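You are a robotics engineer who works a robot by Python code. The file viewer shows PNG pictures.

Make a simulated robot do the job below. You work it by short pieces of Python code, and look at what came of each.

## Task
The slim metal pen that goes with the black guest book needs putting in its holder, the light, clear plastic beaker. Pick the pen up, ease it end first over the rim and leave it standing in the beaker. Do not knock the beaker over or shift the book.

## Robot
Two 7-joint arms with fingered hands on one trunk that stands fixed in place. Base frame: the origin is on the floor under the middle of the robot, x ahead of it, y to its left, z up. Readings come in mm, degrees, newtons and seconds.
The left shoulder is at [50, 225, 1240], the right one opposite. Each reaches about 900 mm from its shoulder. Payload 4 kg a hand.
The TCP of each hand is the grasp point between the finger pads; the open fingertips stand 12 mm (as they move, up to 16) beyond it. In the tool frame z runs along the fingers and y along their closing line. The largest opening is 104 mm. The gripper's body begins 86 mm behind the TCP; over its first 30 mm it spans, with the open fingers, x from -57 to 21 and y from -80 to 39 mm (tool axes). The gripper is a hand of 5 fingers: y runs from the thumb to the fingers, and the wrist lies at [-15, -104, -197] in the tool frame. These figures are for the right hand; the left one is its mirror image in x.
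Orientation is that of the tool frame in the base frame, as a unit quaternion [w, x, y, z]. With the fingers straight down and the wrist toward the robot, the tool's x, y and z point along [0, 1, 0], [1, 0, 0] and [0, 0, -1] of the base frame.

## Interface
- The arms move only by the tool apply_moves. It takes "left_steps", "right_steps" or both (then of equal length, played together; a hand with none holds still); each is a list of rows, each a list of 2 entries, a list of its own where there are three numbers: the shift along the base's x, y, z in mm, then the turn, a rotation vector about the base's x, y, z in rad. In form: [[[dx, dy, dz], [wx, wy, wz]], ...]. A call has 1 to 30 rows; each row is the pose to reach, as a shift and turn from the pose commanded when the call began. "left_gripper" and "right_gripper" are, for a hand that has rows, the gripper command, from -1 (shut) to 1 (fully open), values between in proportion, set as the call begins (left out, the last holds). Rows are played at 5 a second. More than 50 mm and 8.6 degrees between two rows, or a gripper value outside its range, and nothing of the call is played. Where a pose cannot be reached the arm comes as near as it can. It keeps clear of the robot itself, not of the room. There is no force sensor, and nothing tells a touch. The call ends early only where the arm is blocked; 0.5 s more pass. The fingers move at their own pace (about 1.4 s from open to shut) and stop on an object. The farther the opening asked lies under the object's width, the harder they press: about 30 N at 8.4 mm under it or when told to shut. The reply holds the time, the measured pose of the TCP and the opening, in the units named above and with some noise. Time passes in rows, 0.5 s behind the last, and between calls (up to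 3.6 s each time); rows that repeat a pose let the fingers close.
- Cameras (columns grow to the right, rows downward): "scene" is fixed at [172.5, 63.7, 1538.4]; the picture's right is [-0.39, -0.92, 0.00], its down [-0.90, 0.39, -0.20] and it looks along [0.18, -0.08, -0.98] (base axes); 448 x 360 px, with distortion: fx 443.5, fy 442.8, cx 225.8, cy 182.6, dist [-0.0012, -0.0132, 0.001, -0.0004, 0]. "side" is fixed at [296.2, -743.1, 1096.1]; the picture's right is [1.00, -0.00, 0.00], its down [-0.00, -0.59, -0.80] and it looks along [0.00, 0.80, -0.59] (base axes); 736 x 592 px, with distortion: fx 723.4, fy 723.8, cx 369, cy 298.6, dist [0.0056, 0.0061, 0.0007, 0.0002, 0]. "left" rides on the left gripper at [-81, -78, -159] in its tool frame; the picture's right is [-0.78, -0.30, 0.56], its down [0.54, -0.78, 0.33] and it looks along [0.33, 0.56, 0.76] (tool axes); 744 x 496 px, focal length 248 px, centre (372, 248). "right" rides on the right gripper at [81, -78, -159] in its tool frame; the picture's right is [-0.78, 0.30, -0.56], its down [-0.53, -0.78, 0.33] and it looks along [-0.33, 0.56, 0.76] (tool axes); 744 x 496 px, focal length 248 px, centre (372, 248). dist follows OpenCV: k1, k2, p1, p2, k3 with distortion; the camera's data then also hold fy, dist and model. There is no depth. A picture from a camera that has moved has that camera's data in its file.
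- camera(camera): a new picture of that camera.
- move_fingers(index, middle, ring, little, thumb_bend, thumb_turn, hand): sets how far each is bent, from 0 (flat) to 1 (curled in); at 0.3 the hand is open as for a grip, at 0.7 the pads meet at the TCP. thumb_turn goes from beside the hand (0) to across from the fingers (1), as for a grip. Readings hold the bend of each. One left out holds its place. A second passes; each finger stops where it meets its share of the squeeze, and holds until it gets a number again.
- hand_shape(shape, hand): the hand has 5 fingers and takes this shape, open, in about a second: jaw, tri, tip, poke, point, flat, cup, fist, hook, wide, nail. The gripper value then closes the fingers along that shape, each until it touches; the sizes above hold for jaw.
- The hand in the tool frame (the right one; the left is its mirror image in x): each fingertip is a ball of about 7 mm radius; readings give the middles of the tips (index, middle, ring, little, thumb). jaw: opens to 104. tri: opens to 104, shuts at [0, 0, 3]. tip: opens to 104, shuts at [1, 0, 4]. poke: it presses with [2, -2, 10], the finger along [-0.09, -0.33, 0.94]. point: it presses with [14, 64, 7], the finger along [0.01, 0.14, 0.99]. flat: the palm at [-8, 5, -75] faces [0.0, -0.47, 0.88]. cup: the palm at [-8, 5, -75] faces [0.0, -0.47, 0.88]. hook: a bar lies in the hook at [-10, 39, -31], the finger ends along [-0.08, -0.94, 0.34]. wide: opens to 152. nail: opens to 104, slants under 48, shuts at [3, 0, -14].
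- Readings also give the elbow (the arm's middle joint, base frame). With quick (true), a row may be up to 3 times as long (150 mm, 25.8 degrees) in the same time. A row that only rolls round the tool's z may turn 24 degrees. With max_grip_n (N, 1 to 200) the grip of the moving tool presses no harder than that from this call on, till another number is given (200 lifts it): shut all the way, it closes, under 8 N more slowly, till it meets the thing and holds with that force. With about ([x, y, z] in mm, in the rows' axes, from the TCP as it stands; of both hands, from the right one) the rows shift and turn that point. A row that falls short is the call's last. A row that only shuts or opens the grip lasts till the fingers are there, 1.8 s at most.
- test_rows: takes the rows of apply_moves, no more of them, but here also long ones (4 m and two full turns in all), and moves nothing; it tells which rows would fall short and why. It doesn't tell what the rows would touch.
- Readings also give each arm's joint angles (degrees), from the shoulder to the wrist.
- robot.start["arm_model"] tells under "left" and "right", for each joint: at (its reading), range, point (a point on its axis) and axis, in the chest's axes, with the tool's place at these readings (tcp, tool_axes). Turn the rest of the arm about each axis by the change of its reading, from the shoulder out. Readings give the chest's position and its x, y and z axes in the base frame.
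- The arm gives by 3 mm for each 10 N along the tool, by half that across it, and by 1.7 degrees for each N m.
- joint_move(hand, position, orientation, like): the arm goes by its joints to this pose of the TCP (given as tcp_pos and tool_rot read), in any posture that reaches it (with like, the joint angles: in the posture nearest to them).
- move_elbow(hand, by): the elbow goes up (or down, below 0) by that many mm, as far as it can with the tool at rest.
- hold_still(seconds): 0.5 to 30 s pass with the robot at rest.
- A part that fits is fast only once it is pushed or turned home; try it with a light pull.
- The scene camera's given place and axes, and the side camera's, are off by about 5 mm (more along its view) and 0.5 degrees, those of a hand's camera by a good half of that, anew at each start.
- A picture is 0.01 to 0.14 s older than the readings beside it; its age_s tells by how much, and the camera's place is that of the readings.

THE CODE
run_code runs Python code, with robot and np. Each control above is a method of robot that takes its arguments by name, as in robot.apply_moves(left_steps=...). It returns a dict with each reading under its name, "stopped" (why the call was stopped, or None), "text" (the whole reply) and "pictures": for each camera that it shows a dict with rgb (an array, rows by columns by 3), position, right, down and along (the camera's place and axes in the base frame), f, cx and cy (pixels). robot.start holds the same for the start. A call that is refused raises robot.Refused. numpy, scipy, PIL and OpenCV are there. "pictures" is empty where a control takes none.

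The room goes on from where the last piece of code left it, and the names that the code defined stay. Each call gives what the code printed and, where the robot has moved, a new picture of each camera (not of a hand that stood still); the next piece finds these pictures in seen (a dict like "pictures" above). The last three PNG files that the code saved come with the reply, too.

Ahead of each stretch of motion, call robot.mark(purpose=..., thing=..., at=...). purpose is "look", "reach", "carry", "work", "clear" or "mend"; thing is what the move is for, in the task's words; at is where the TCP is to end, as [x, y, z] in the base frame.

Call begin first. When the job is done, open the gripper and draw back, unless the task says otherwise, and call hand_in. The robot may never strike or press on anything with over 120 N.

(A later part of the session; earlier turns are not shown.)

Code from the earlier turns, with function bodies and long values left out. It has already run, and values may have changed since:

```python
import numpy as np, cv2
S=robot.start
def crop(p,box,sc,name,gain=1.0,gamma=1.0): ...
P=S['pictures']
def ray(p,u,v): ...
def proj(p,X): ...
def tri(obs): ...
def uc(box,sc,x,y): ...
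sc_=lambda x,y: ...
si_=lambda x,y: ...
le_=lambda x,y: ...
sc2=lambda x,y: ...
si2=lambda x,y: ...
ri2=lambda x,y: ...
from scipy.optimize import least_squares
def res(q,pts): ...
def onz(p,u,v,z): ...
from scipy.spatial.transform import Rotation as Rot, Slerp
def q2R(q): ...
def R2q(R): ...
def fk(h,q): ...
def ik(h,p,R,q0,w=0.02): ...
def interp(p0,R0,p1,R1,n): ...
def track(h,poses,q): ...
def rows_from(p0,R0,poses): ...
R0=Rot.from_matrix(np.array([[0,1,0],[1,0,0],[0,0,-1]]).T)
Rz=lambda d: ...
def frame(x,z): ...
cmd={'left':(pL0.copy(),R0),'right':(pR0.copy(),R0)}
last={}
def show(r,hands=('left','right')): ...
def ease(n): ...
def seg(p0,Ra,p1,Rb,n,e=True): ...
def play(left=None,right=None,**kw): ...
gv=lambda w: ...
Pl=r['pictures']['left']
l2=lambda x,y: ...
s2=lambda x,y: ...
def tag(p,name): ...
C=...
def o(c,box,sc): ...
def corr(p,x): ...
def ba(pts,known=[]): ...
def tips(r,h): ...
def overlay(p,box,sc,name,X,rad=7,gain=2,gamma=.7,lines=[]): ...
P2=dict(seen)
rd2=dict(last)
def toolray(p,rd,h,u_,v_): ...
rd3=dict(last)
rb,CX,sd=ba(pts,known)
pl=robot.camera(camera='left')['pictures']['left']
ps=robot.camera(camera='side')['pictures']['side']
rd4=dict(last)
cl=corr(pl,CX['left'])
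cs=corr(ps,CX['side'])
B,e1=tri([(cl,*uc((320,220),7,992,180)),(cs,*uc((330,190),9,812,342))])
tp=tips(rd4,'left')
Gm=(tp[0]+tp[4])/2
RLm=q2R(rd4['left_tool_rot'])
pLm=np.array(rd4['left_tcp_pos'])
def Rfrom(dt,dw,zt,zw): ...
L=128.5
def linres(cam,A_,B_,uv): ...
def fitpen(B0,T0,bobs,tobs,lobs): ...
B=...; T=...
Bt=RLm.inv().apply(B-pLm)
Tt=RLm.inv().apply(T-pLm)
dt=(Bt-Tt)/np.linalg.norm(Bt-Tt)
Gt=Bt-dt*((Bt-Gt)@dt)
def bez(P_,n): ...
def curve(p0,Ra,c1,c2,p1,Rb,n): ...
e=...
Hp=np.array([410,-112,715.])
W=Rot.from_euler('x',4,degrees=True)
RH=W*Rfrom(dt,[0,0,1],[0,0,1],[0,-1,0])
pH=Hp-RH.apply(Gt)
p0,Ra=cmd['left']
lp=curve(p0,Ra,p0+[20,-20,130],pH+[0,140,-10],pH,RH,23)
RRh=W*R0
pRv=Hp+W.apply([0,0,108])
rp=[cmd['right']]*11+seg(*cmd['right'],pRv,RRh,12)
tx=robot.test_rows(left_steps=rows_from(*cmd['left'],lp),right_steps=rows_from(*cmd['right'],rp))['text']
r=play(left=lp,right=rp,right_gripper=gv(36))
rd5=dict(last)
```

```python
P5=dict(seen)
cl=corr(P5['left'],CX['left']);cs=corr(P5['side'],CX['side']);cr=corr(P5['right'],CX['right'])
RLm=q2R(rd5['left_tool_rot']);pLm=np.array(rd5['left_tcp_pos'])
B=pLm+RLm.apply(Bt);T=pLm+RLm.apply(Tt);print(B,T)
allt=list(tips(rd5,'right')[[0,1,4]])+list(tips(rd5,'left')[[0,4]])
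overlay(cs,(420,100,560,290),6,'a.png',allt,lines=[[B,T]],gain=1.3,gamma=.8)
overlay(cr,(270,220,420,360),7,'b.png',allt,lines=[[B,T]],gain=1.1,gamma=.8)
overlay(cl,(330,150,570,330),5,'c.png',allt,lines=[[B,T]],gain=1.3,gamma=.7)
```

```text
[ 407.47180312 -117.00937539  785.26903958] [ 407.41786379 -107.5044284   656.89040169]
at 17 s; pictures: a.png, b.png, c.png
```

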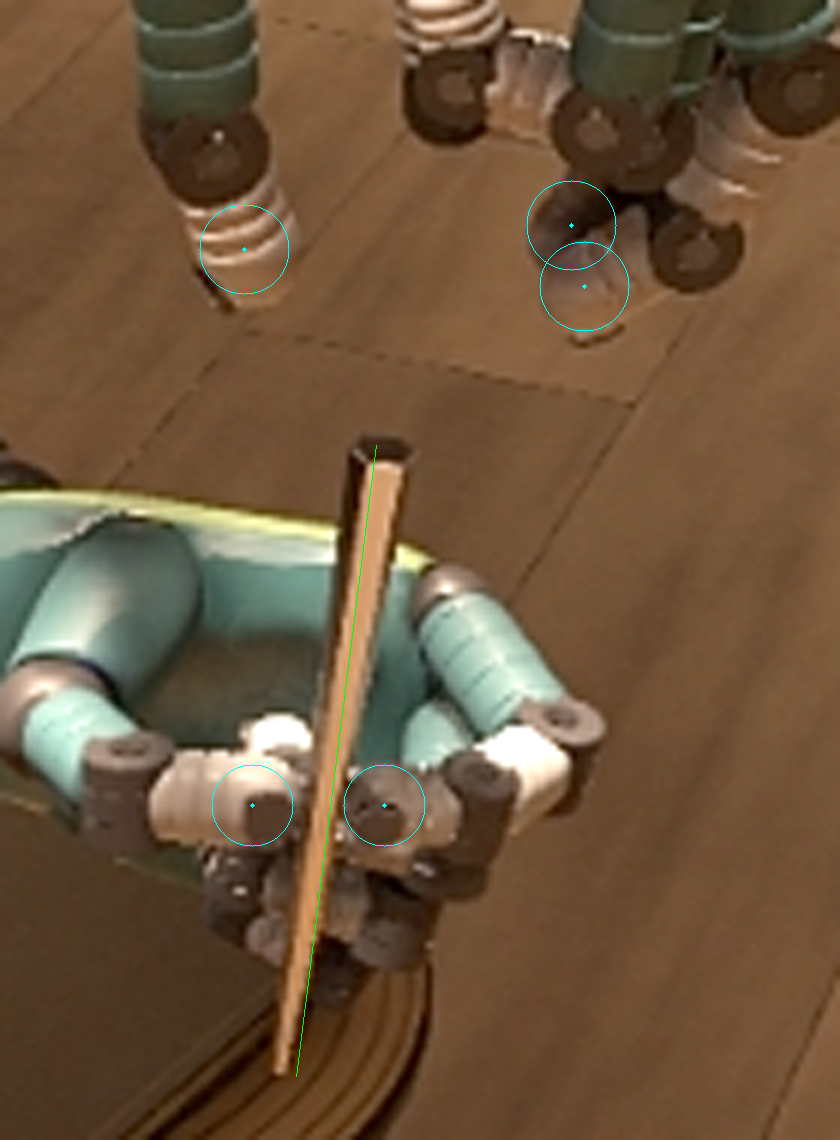

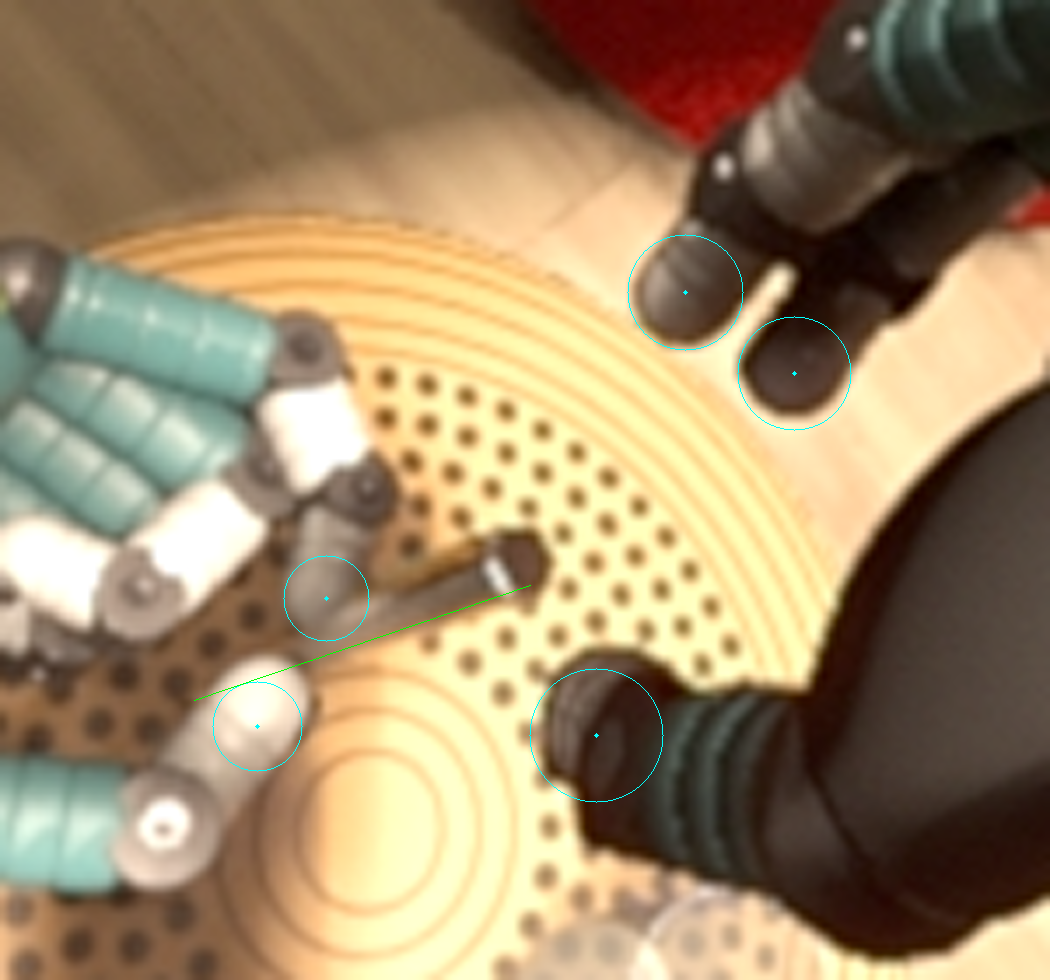

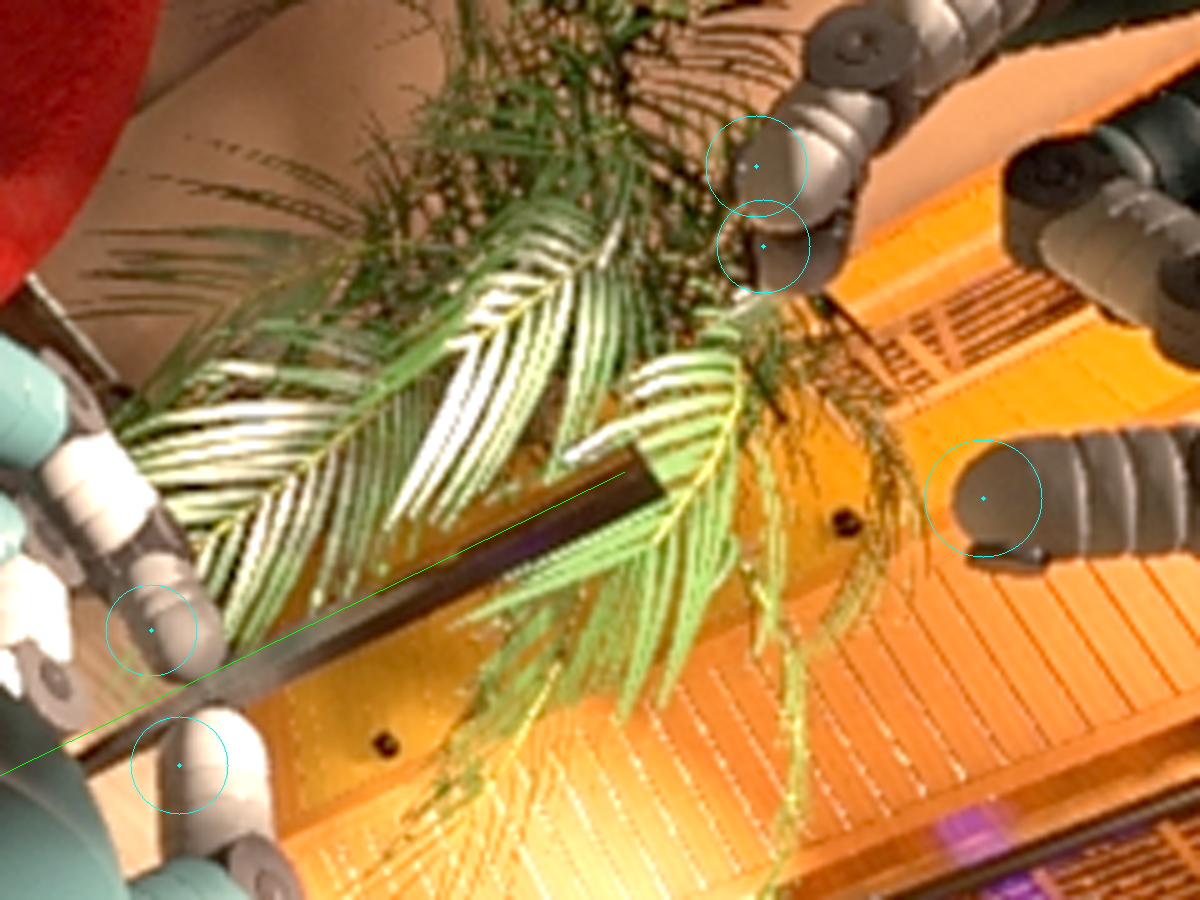

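```python
def camM(p): return Rot.from_matrix(np.array([p['right'],p['down'],p['along']]).T)
MNT={}
for h in ('left','right'):
    Rt=q2R(S[h+'_tool_rot']);pt=np.array(S[h+'_tcp_pos']);p=P[h]
    MNT[h]=(Rt.inv().apply(p['position']-pt),Rt.inv()*camM(p));print(MNT[h][0])
def toolof(p,h):
    Rt=camM(p)*MNT[h][1].inv();return p['position']-Rt.apply(MNT[h][0]),Rt
def snap(*n): return {k:robot.camera(camera=k)['pictures'][k] for k in n}
P5b=snap('left','right','side')
for h in ('left','right'):
    for PP in (P5,P5b):
        p_,R_=toolof(PP[h],h);print(h,p_.round(1),(R_*q2R(rd5[h+'_tool_rot']).inv()).as_rotvec(degrees=True).round(2),rd5[h+'_tcp_pos'],cmd[h][0].round(1),(R_*cmd[h][1].inv()).as_rotvec(degrees=True).round(2))
for nm,pp,rd in [('l1',Pl,None),('l2',P2['left'],rd2),('l3',C['l3'],rd3),('l4',pl,rd4)]:
    p_,R_=toolof(pp,'left');print(nm,p_.round(1),rd and rd['left_tcp_pos'],rd and (R_*q2R(rd['left_tool_rot']).inv()).as_rotvec(degrees=True).round(2))
```

```text
[ -82.1245898   -80.7245898  -158.66997936]
[  80.67538589  -77.82461411 -158.80434991]
left [ 407.8 -123.3  713.9] [-0.12  0.19 -0.34] [408.4, -122.8, 711.6] [ 411.  -123.1  713.1] [ 0.11  0.21 -0.33]
left [ 407.8 -123.3  713.9] [-0.12  0.19 -0.34] [408.4, -122.8, 711.6] [ 411.  -123.1  713.1] [ 0.11  0.21 -0.33]
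right [ 409.7 -118.7  823.1] [-0.1  -0.07  0.18] [409.8, -119.5, 822.4] [ 410.  -119.5  822.7] [ 0.03 -0.15  0.1 ]
right [ 409.7 -118.7  823.1] [-0.1  -0.07  0.18] [409.8, -119.5, 822.4] [ 410.  -119.5  822.7] [ 0.03 -0.15  0.1 ]
l1 [277.2 297.9 490.2] None None
l2 [317.7 272.9 452.8] [320.3, 271.7, 452.6] [-0.   -0.14  0.05]
l3 [315.9 271.4 430.2] [319.1, 271.5, 428.8] [-0.21 -0.03 -0.  ]
l4 [316.  271.1 467.3] [318.3, 268.5, 467.2] [-0.2  -0.21 -0.06]
at 17 s; pictures: none, as the robot has not moved
```

```python
bo=[(cs,*uc((420,100),6,381-3,449-6)),(cr,*uc((270,220),7,522,560)),(cl,*uc((330,150),5,652-27,477-3))]
print(tri(bo),tri(bo[:2]),tri(bo[1:]),tri([bo[0],bo[2]]))
B,T,e=fitpen(B,T,bo,[(cs,*uc((420,100),6,281,1080-4))],[(cl,*uc((330,150),5,85-27,763-3)),(cl,*uc((330,150),5,300-27,660-3)),(cr,*uc((270,220),7,380,617))])
d=(B-T)/np.linalg.norm(B-T);print(B,T,d,e)
RRm=q2R(rd5['right_tool_rot']);pRm=np.array(rd5['right_tcp_pos'])
print('in right tool',RRm.inv().apply(B-pRm),RRm.inv().apply(d))
```

```text
(array([ 408.2, -115.5,  785.3]), [0.4, 1.8, 1.6]) (array([ 409.1, -114.8,  784.9]), [0.9, 0.9]) (array([ 408.1, -115.2,  785.6]), [1.7, 1.7]) (array([ 407.6, -117.4,  785.5]), [0.4, 0.4])
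[ 407.78727152 -115.3525312   785.39333239] [ 404.1510174  -107.69053265  657.09672999] [ 0.02828083 -0.05959092  0.99782219] [ 0.1 -0.3 -0.6 -0.2  2.4 -0.9 -1.8 -0.4 -0.1 -0.  -1.8  2.5]
in right tool [ 1.46597712 -2.06922282 37.20638721] [ 0.01253958  0.02972765 -0.99947938]
at 17 s; pictures: none, as the robot has not moved
```

```python
B=np.array([408.2,-116.0,785.4])
pG=B-14.5*d-RRh.apply([0.5,0.6,3.6]);print(pG)
rp=seg(*cmd['right'],pG,RRh,5)
tx=robot.test_rows(right_steps=rows_from(*cmd['right'],rp))['text'];print(tx)
assert tx.startswith('every row')
robot.mark(purpose='reach',thing='pen',at=[float(v) for v in pG])
r=play(right=rp,right_gripper=gv(24));show(r);rd6=dict(last)
P6=snap('left','right','side')
cl=corr(P6['left'],CX['left']);cs=corr(P6['side'],CX['side']);cr=corr(P6['right'],CX['right'])
allt=list(tips(rd6,'right')[[0,1,4]])+list(tips(rd6,'left')[[0,4]])
overlay(cs,(420,120,560,290),6,'a.png',allt,lines=[[B,T]],gain=1.3,gamma=.8)
overlay(cr,(280,230,420,360),7,'b.png',allt,lines=[[B,T]],gain=1.1,gamma=.8)
overlay(cl,(340,170,520,330),6,'c.png',allt,lines=[[B,T]],gain=1.3,gamma=.7)
```

```text
[ 407.18992789 -115.88583704  774.48793063]
every row is in reach
right fingertips at the last pose, as now bent (base frame): [[432.0, -107.0, 770.0], [432.0, -124.0, 769.0], [400.0, -145.0, 827.0], [399.0, -156.0, 833.0], [381.0, -116.0, 771.0]]
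t 18.9 stopped None
  left tcp_pos [408.3, -122.9, 711.7]
  left tool_rot [-0.511, -0.475, -0.487, 0.526]
  left gripper_width 5.5
  left shape nail
  left bend [0.75, 1.0, 1.0, 1.0, 0.5, 1.0]
  left fingertips [[-3.8, 8.4, -13.3], [9.2, -3.2, -57.1], [25.1, -6.3, -64.4], [36.8, -6.0, -69.4], [-2.4, -13.7, -14.5]]
  left joint angles [1.2, -3.4, -26.2, 52.3, -40.2, 44.4, 123.6]
  left elbow [75.7, 196.4, 889.0]
  right tcp_pos [407.5, -116.6, 775.1]
  right tool_rot [-0.023, 0.707, 0.707, 0.026]
  right gripper_width 23.1
  right shape tri
  right bend [0.61, 0.61, 0.95, 0.96, 0.61, 1.0]
  right fingertips [[8.2, 18.7, 4.0], [-9.8, 18.8, 2.6], [-25.5, -8.0, -56.4], [-37.0, -8.6, -61.6], [0.2, -19.7, 3.1]]
  right joint angles [-8.8, 12.7, -23.9, 119.5, -6.3, -71.4, 29.8]
  right elbow [14.4, -296.6, 899.7]
at 19 s; pictures: scene, right, side, a.png, b.png, c.png
```

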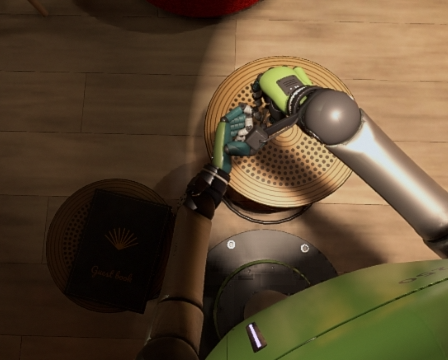

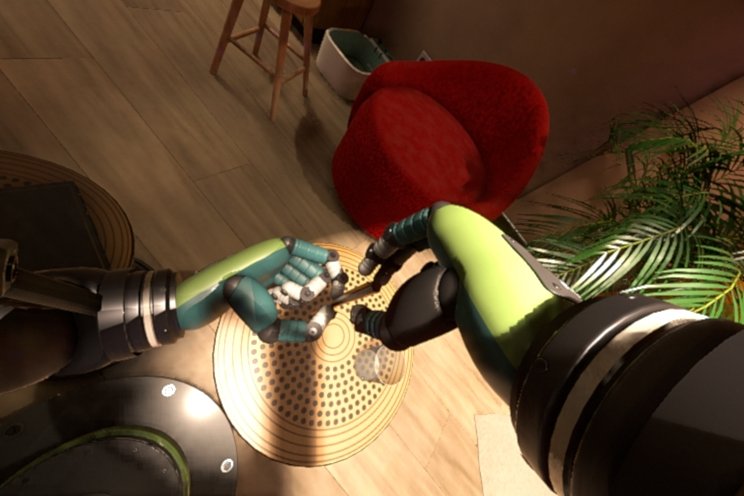

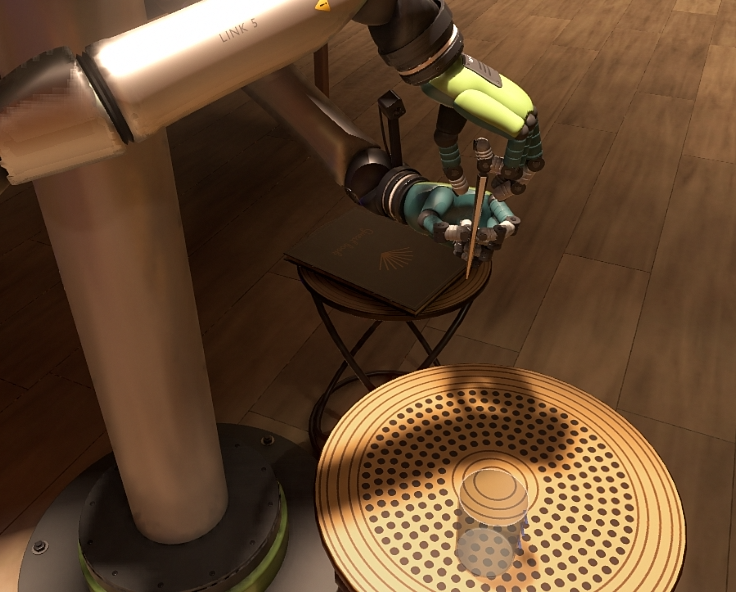

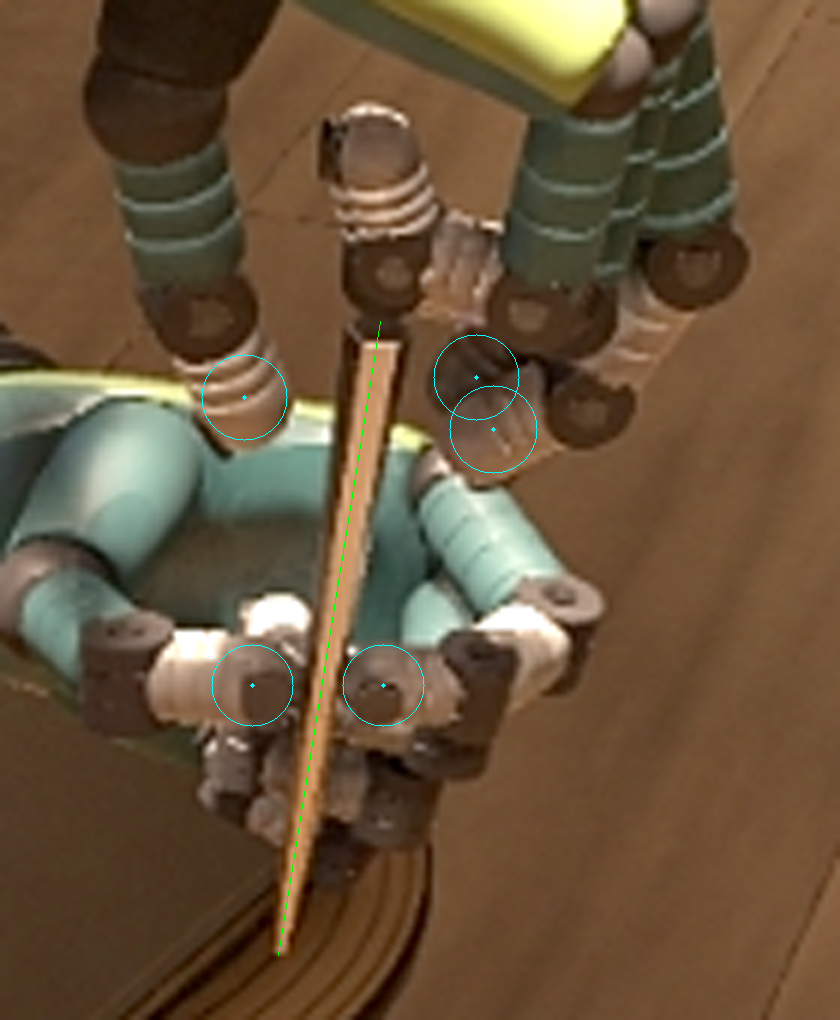

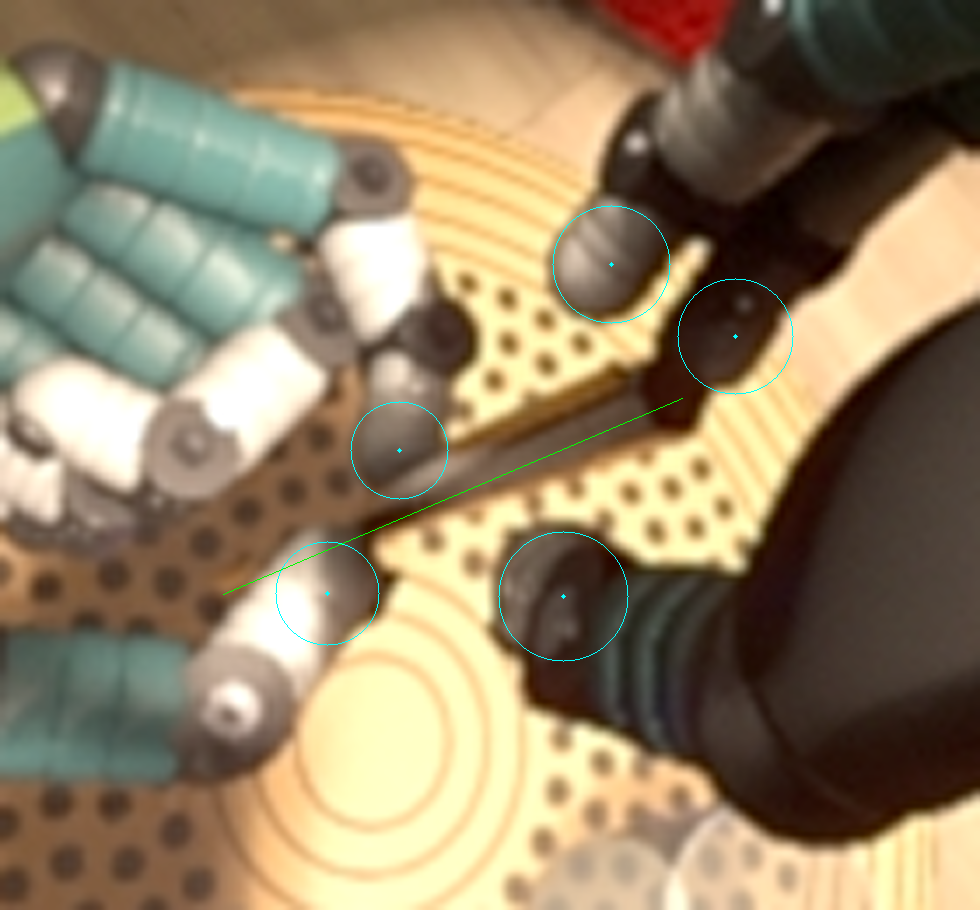

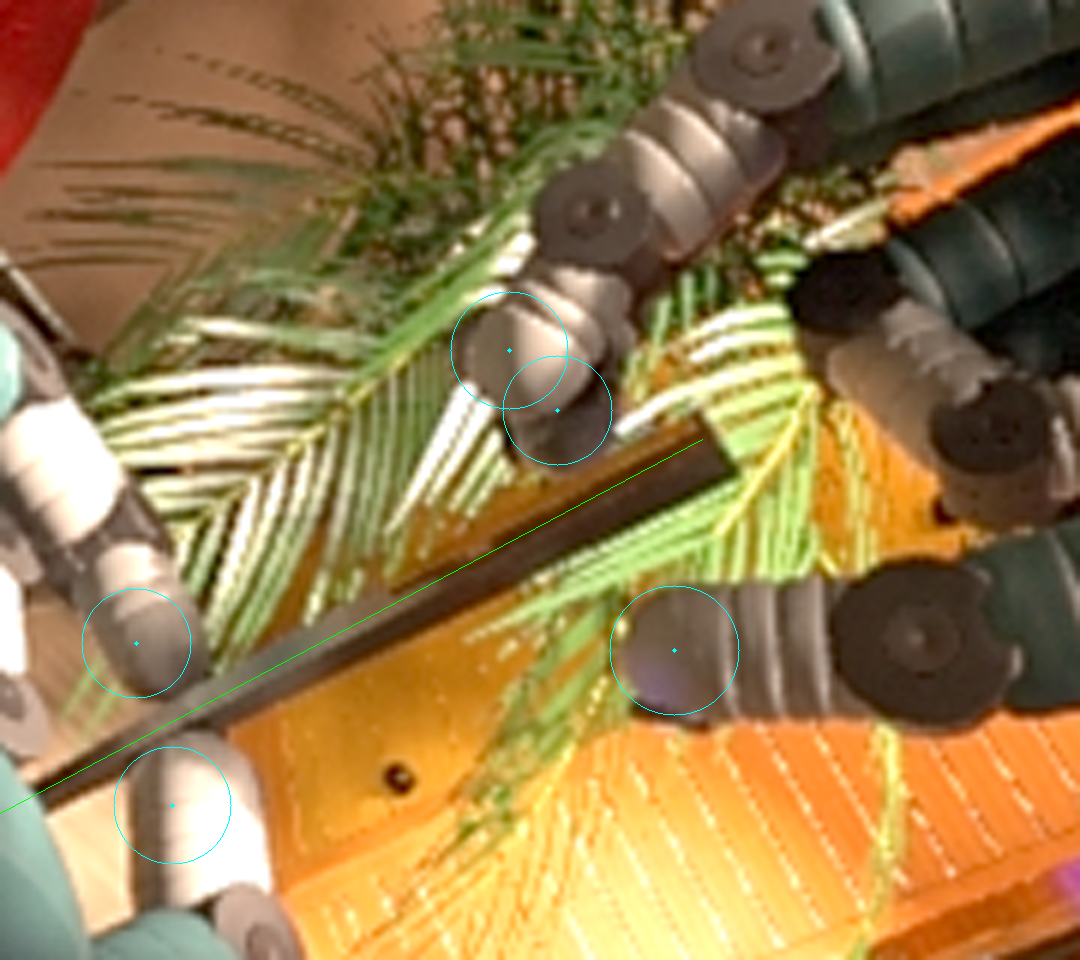

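```python
pG2=pG+[0,1.2,0]
r=play(right=[(pG2,RRh)]*4,right_gripper=-1,max_grip_n=5);show(r);rd7=dict(last)
P7=snap('left','right','side')
cl=corr(P7['left'],CX['left']);cs=corr(P7['side'],CX['side']);cr=corr(P7['right'],CX['right'])
allt=list(tips(rd7,'right')[[0,1,4]])+list(tips(rd7,'left')[[0,4]])
overlay(cs,(420,120,560,290),6,'a.png',allt,lines=[[B,T]],gain=1.3,gamma=.8)
overlay(cr,(280,230,420,360),7,'b.png',allt,lines=[[B,T]],gain=1.3,gamma=.7)
overlay(cl,(340,170,520,330),6,'c.png',allt,lines=[[B,T]],gain=1.3,gamma=.7)
```

```text
t 20.2 stopped None
  left tcp_pos [408.3, -123.0, 711.8]
  left tool_rot [-0.511, -0.475, -0.487, 0.526]
  left gripper_width 5.5
  left shape nail
  left bend [0.75, 1.0, 1.0, 1.0, 0.5, 1.0]
  left fingertips [[-3.8, 8.4, -13.3], [9.2, -3.2, -57.1], [25.1, -6.3, -64.4], [36.8, -6.0, -69.4], [-2.4, -13.7, -14.5]]
  left joint angles [1.2, -3.4, -26.2, 52.3, -40.2, 44.4, 123.6]
  left elbow [75.7, 196.4, 889.0]
  right tcp_pos [406.6, -115.2, 773.7]
  right tool_rot [-0.025, 0.707, 0.707, 0.026]
  right gripper_width 5.4
  right shape tri
  right bend [0.7, 0.68, 0.97, 0.98, 0.67, 1.0]
  right fingertips [[8.5, 7.2, 3.3], [-7.6, 8.6, 4.6], [-25.5, -7.7, -58.0], [-35.1, -8.5, -64.2], [-0.1, -11.1, 2.1]]
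  right joint angles [-8.8, 12.5, -24.0, 119.2, -6.4, -71.2, 29.8]
  right elbow [19.7, -290.4, 897.2]
at 20 s; pictures: scene, right, side, a.png, b.png, c.png
```

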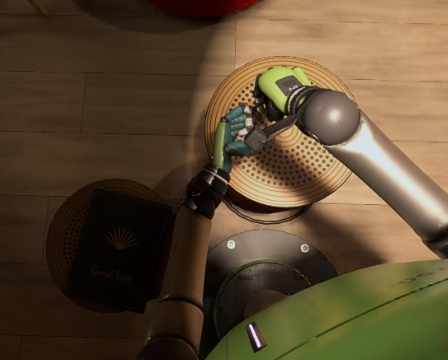

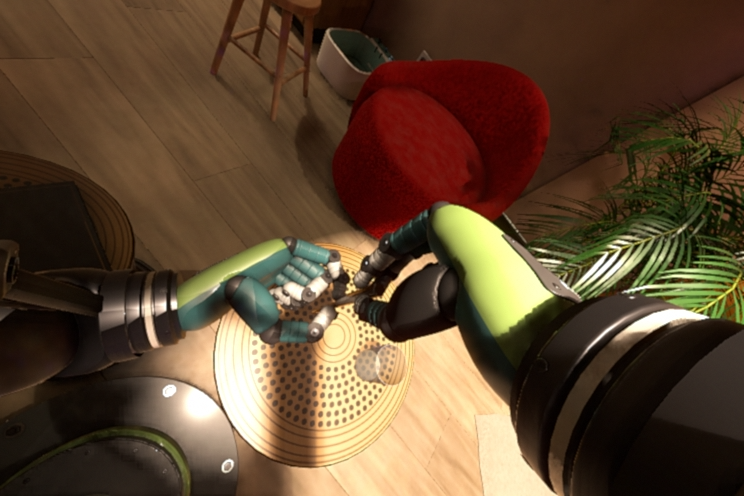

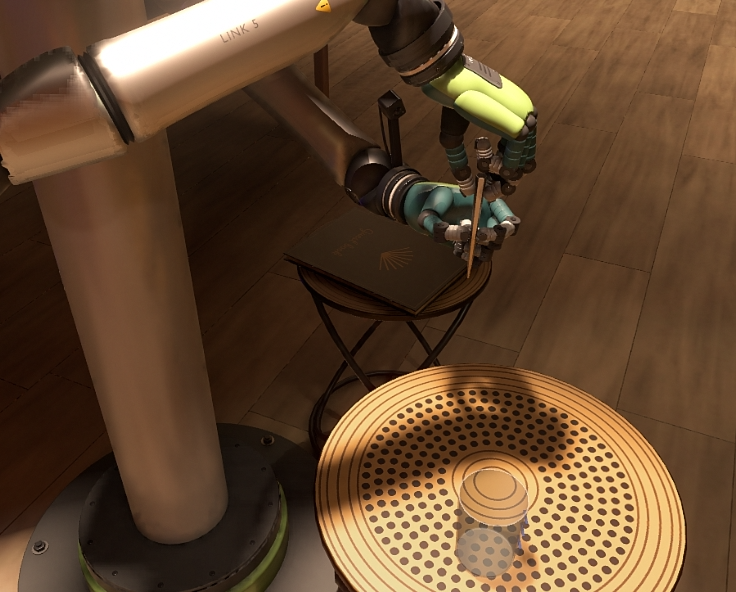

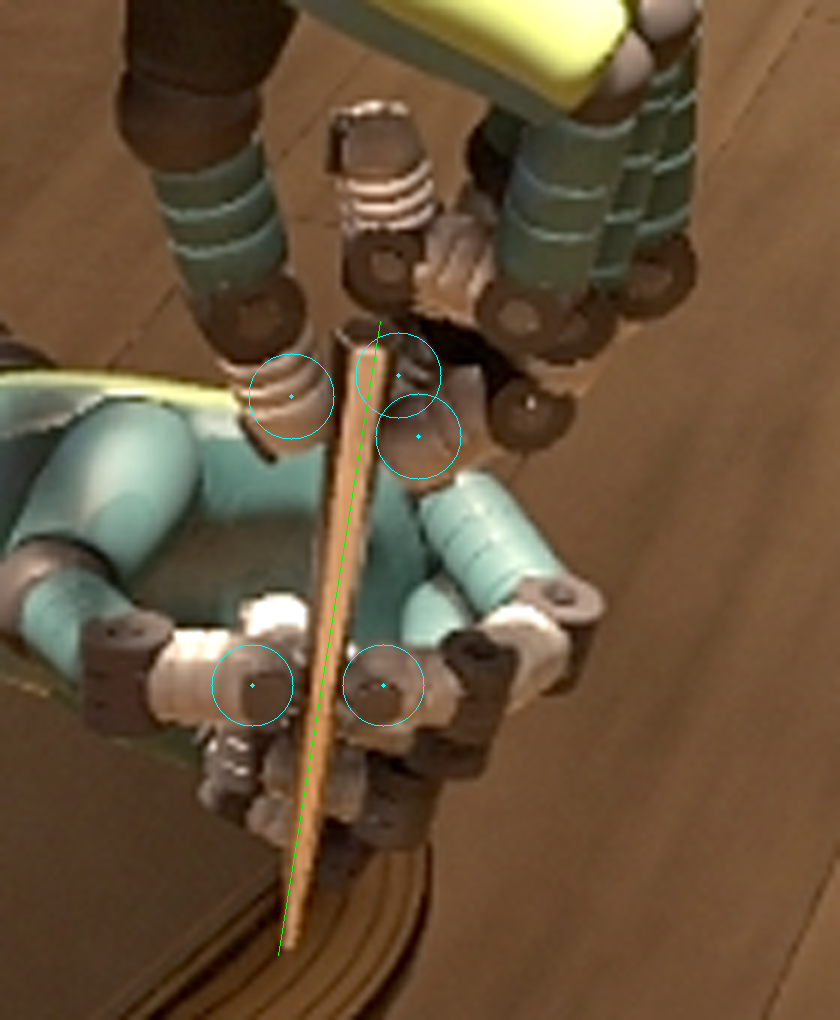

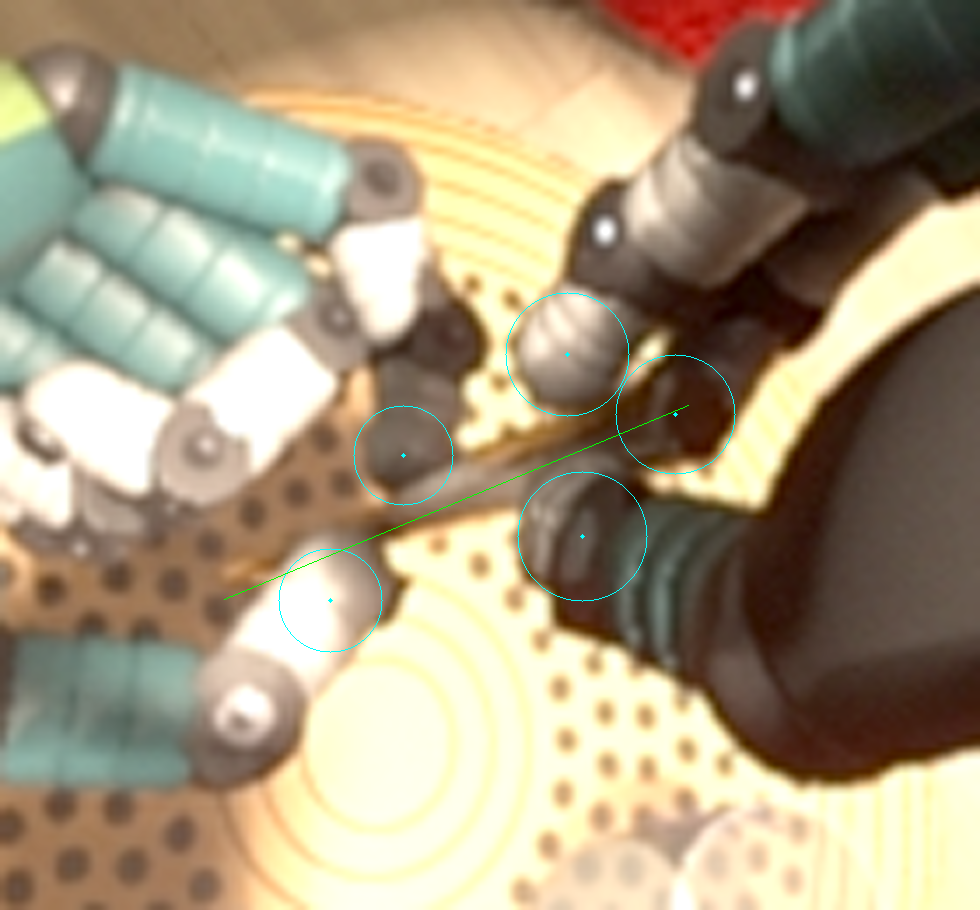

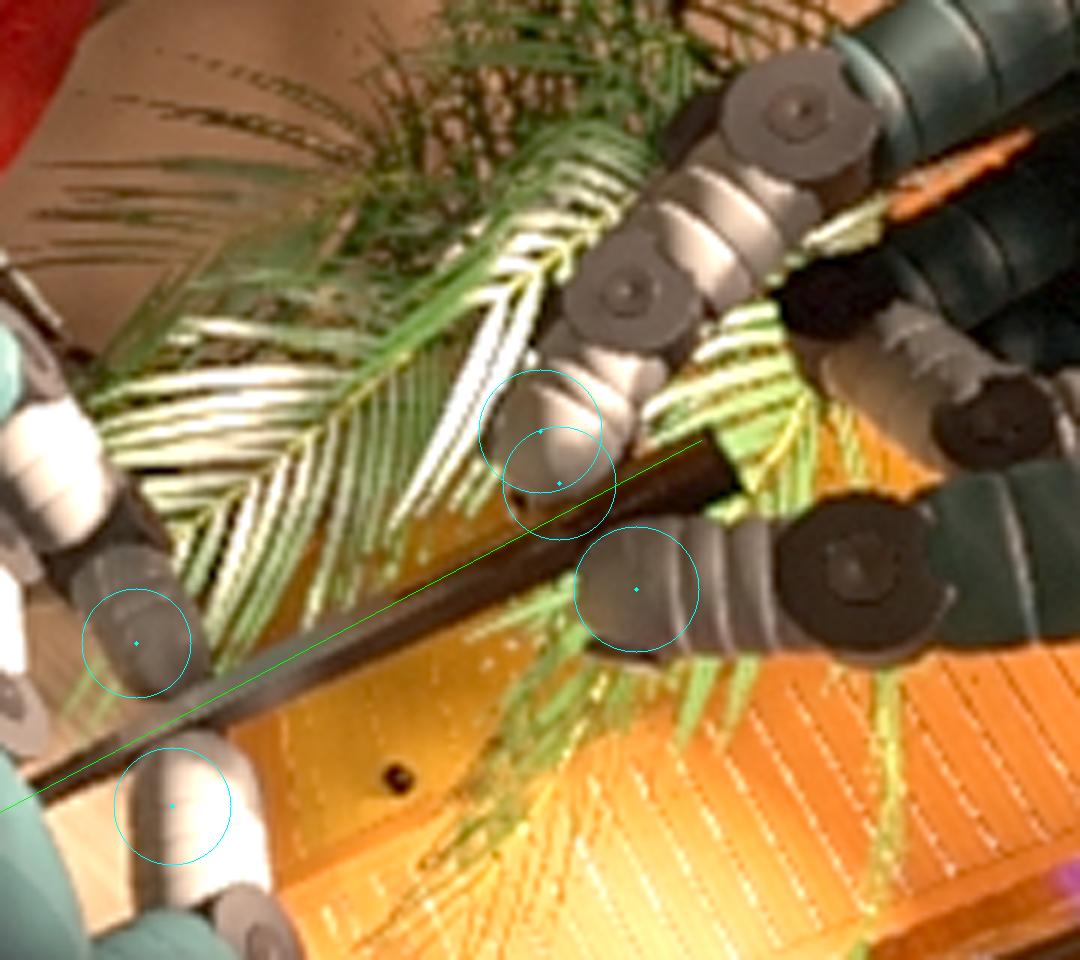

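```python
p0,Ra=cmd['left']
back=-Ra.apply([0,0,1])
pB=p0+back*150+[0,0,10]
lp=[(p0,Ra)]*2+seg(p0,Ra,pB,Ra,7)
tx=robot.test_rows(left_steps=rows_from(*cmd['left'],lp))['text'];print(tx)
assert tx.startswith('every row')
robot.mark(purpose='clear',thing='pen',at=[float(v) for v in pB])
r=play(left=lp,left_gripper=gv(40));show(r);rd8=dict(last)
P8=snap('left','right','side')
cl=corr(P8['left'],CX['left']);cs=corr(P8['side'],CX['side']);cr=corr(P8['right'],CX['right'])
allt=list(tips(rd8,'right')[[0,1,4]])
overlay(cs,(420,120,560,290),6,'a.png',allt,lines=[[B,T]],gain=1.3,gamma=.8)
overlay(cr,(280,230,420,400),6,'b.png',allt,lines=[[B,T]],gain=1.0,gamma=.9)
print(proj(cl,[B,T]))
```

```text
every row is in reach
left fingertips at the last pose, as now bent (base frame): [[418.0, 40.0, 714.0], [406.0, 82.0, 698.0], [403.0, 88.0, 682.0], [403.0, 92.0, 669.0], [397.0, 41.0, 714.0]]
t 23.4 stopped None
  left tcp_pos [408.9, 26.5, 713.3]
  left tool_rot [-0.511, -0.476, -0.487, 0.525]
  left gripper_width 40.5
  left shape nail
  left bend [0.65, 0.93, 0.95, 0.96, 0.43, 1.0]
  left fingertips [[-0.5, 27.6, -14.2], [8.8, -4.4, -46.7], [25.1, -7.5, -56.0], [36.0, -8.0, -61.5], [-2.3, -27.9, -15.2]]
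  left joint angles [-0.5, 14.7, -28.7, 59.9, -29.7, 49.7, 128.7]
  left elbow [63.5, 304.4, 899.8]
  right tcp_pos [406.7, -115.3, 773.8]
  right tool_rot [-0.025, 0.707, 0.706, 0.026]
  right gripper_width 1.3
  right shape tri
  right bend [0.7, 0.69, 1.0, 1.0, 0.68, 1.0]
  right fingertips [[9.1, 4.8, 3.8], [-9.5, 7.3, 4.2], [-24.7, -4.9, -63.9], [-36.9, -5.9, -68.7], [0.3, -10.2, 3.0]]
  right joint angles [-8.8, 12.5, -24.0, 119.2, -6.4, -71.2, 29.8]
  right elbow [19.7, -290.4, 897.2]
[[487.34693792 292.50444996]
 [390.38555638 337.78713222]]
at 23 s; pictures: scene, right, left, side, a.png, b.png
```

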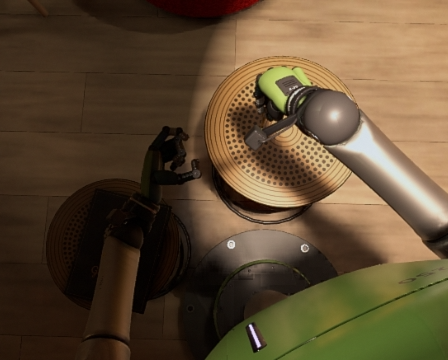

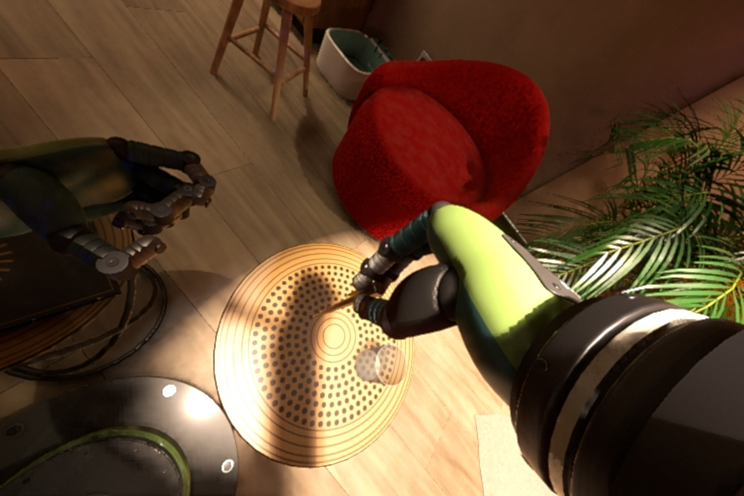

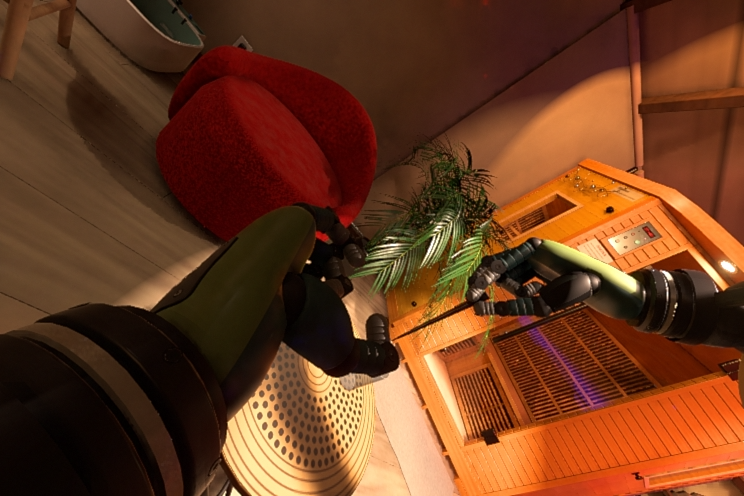

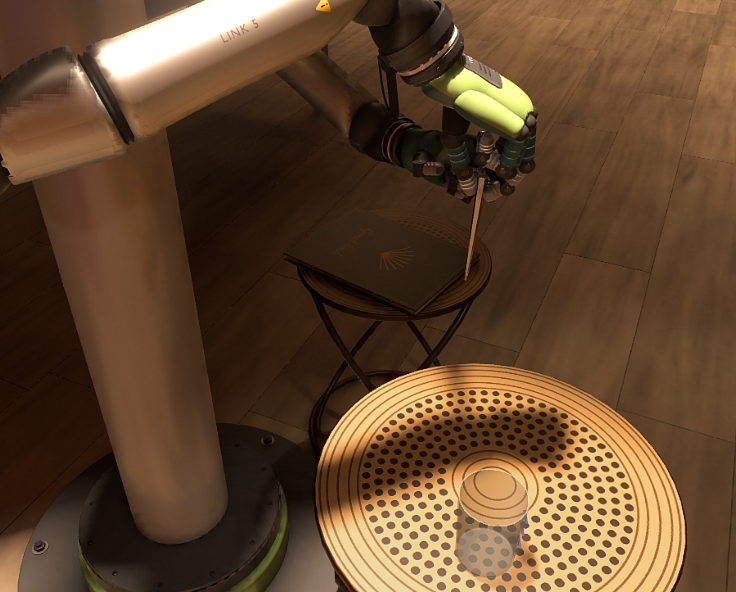

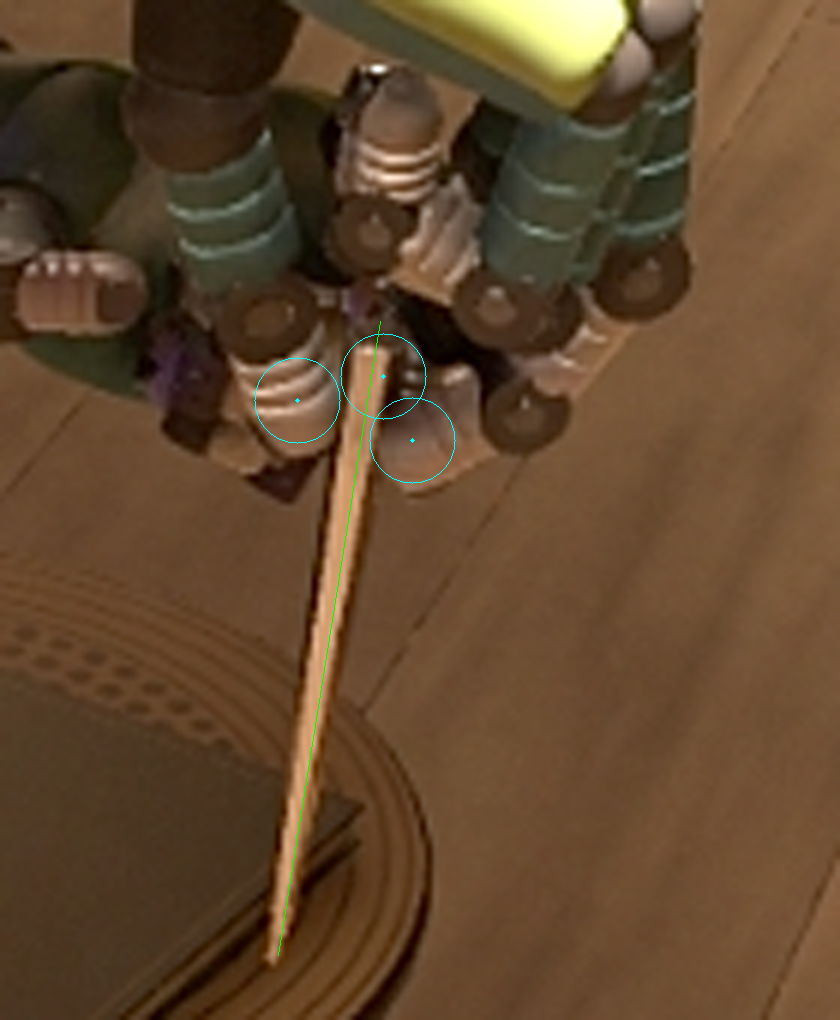

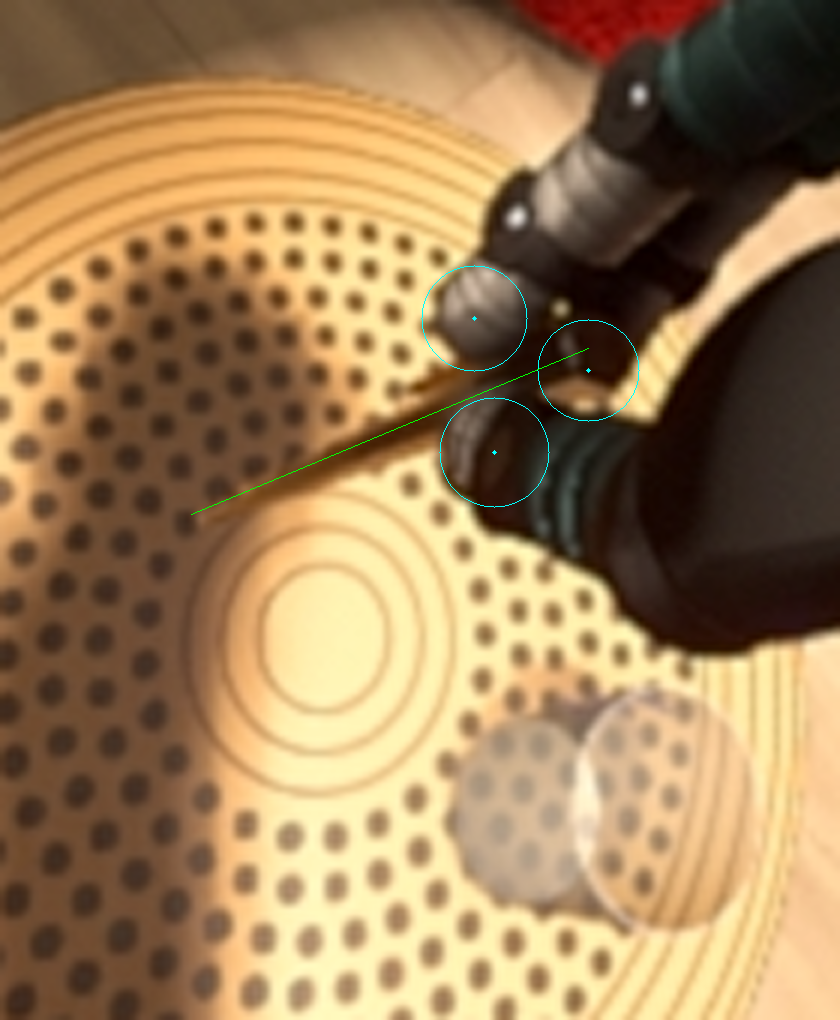

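```python
crop(P8['left'],(380,280,520,360),7,'a.png',1.3,.8)
crop(P8['right'],(345,335,415,395),14,'b.png',1,1.3)
crop(P8['side'],(430,450,560,590),7,'c.png',1,1)
```

```text
at 23 s; pictures: a.png, b.png, c.png
```

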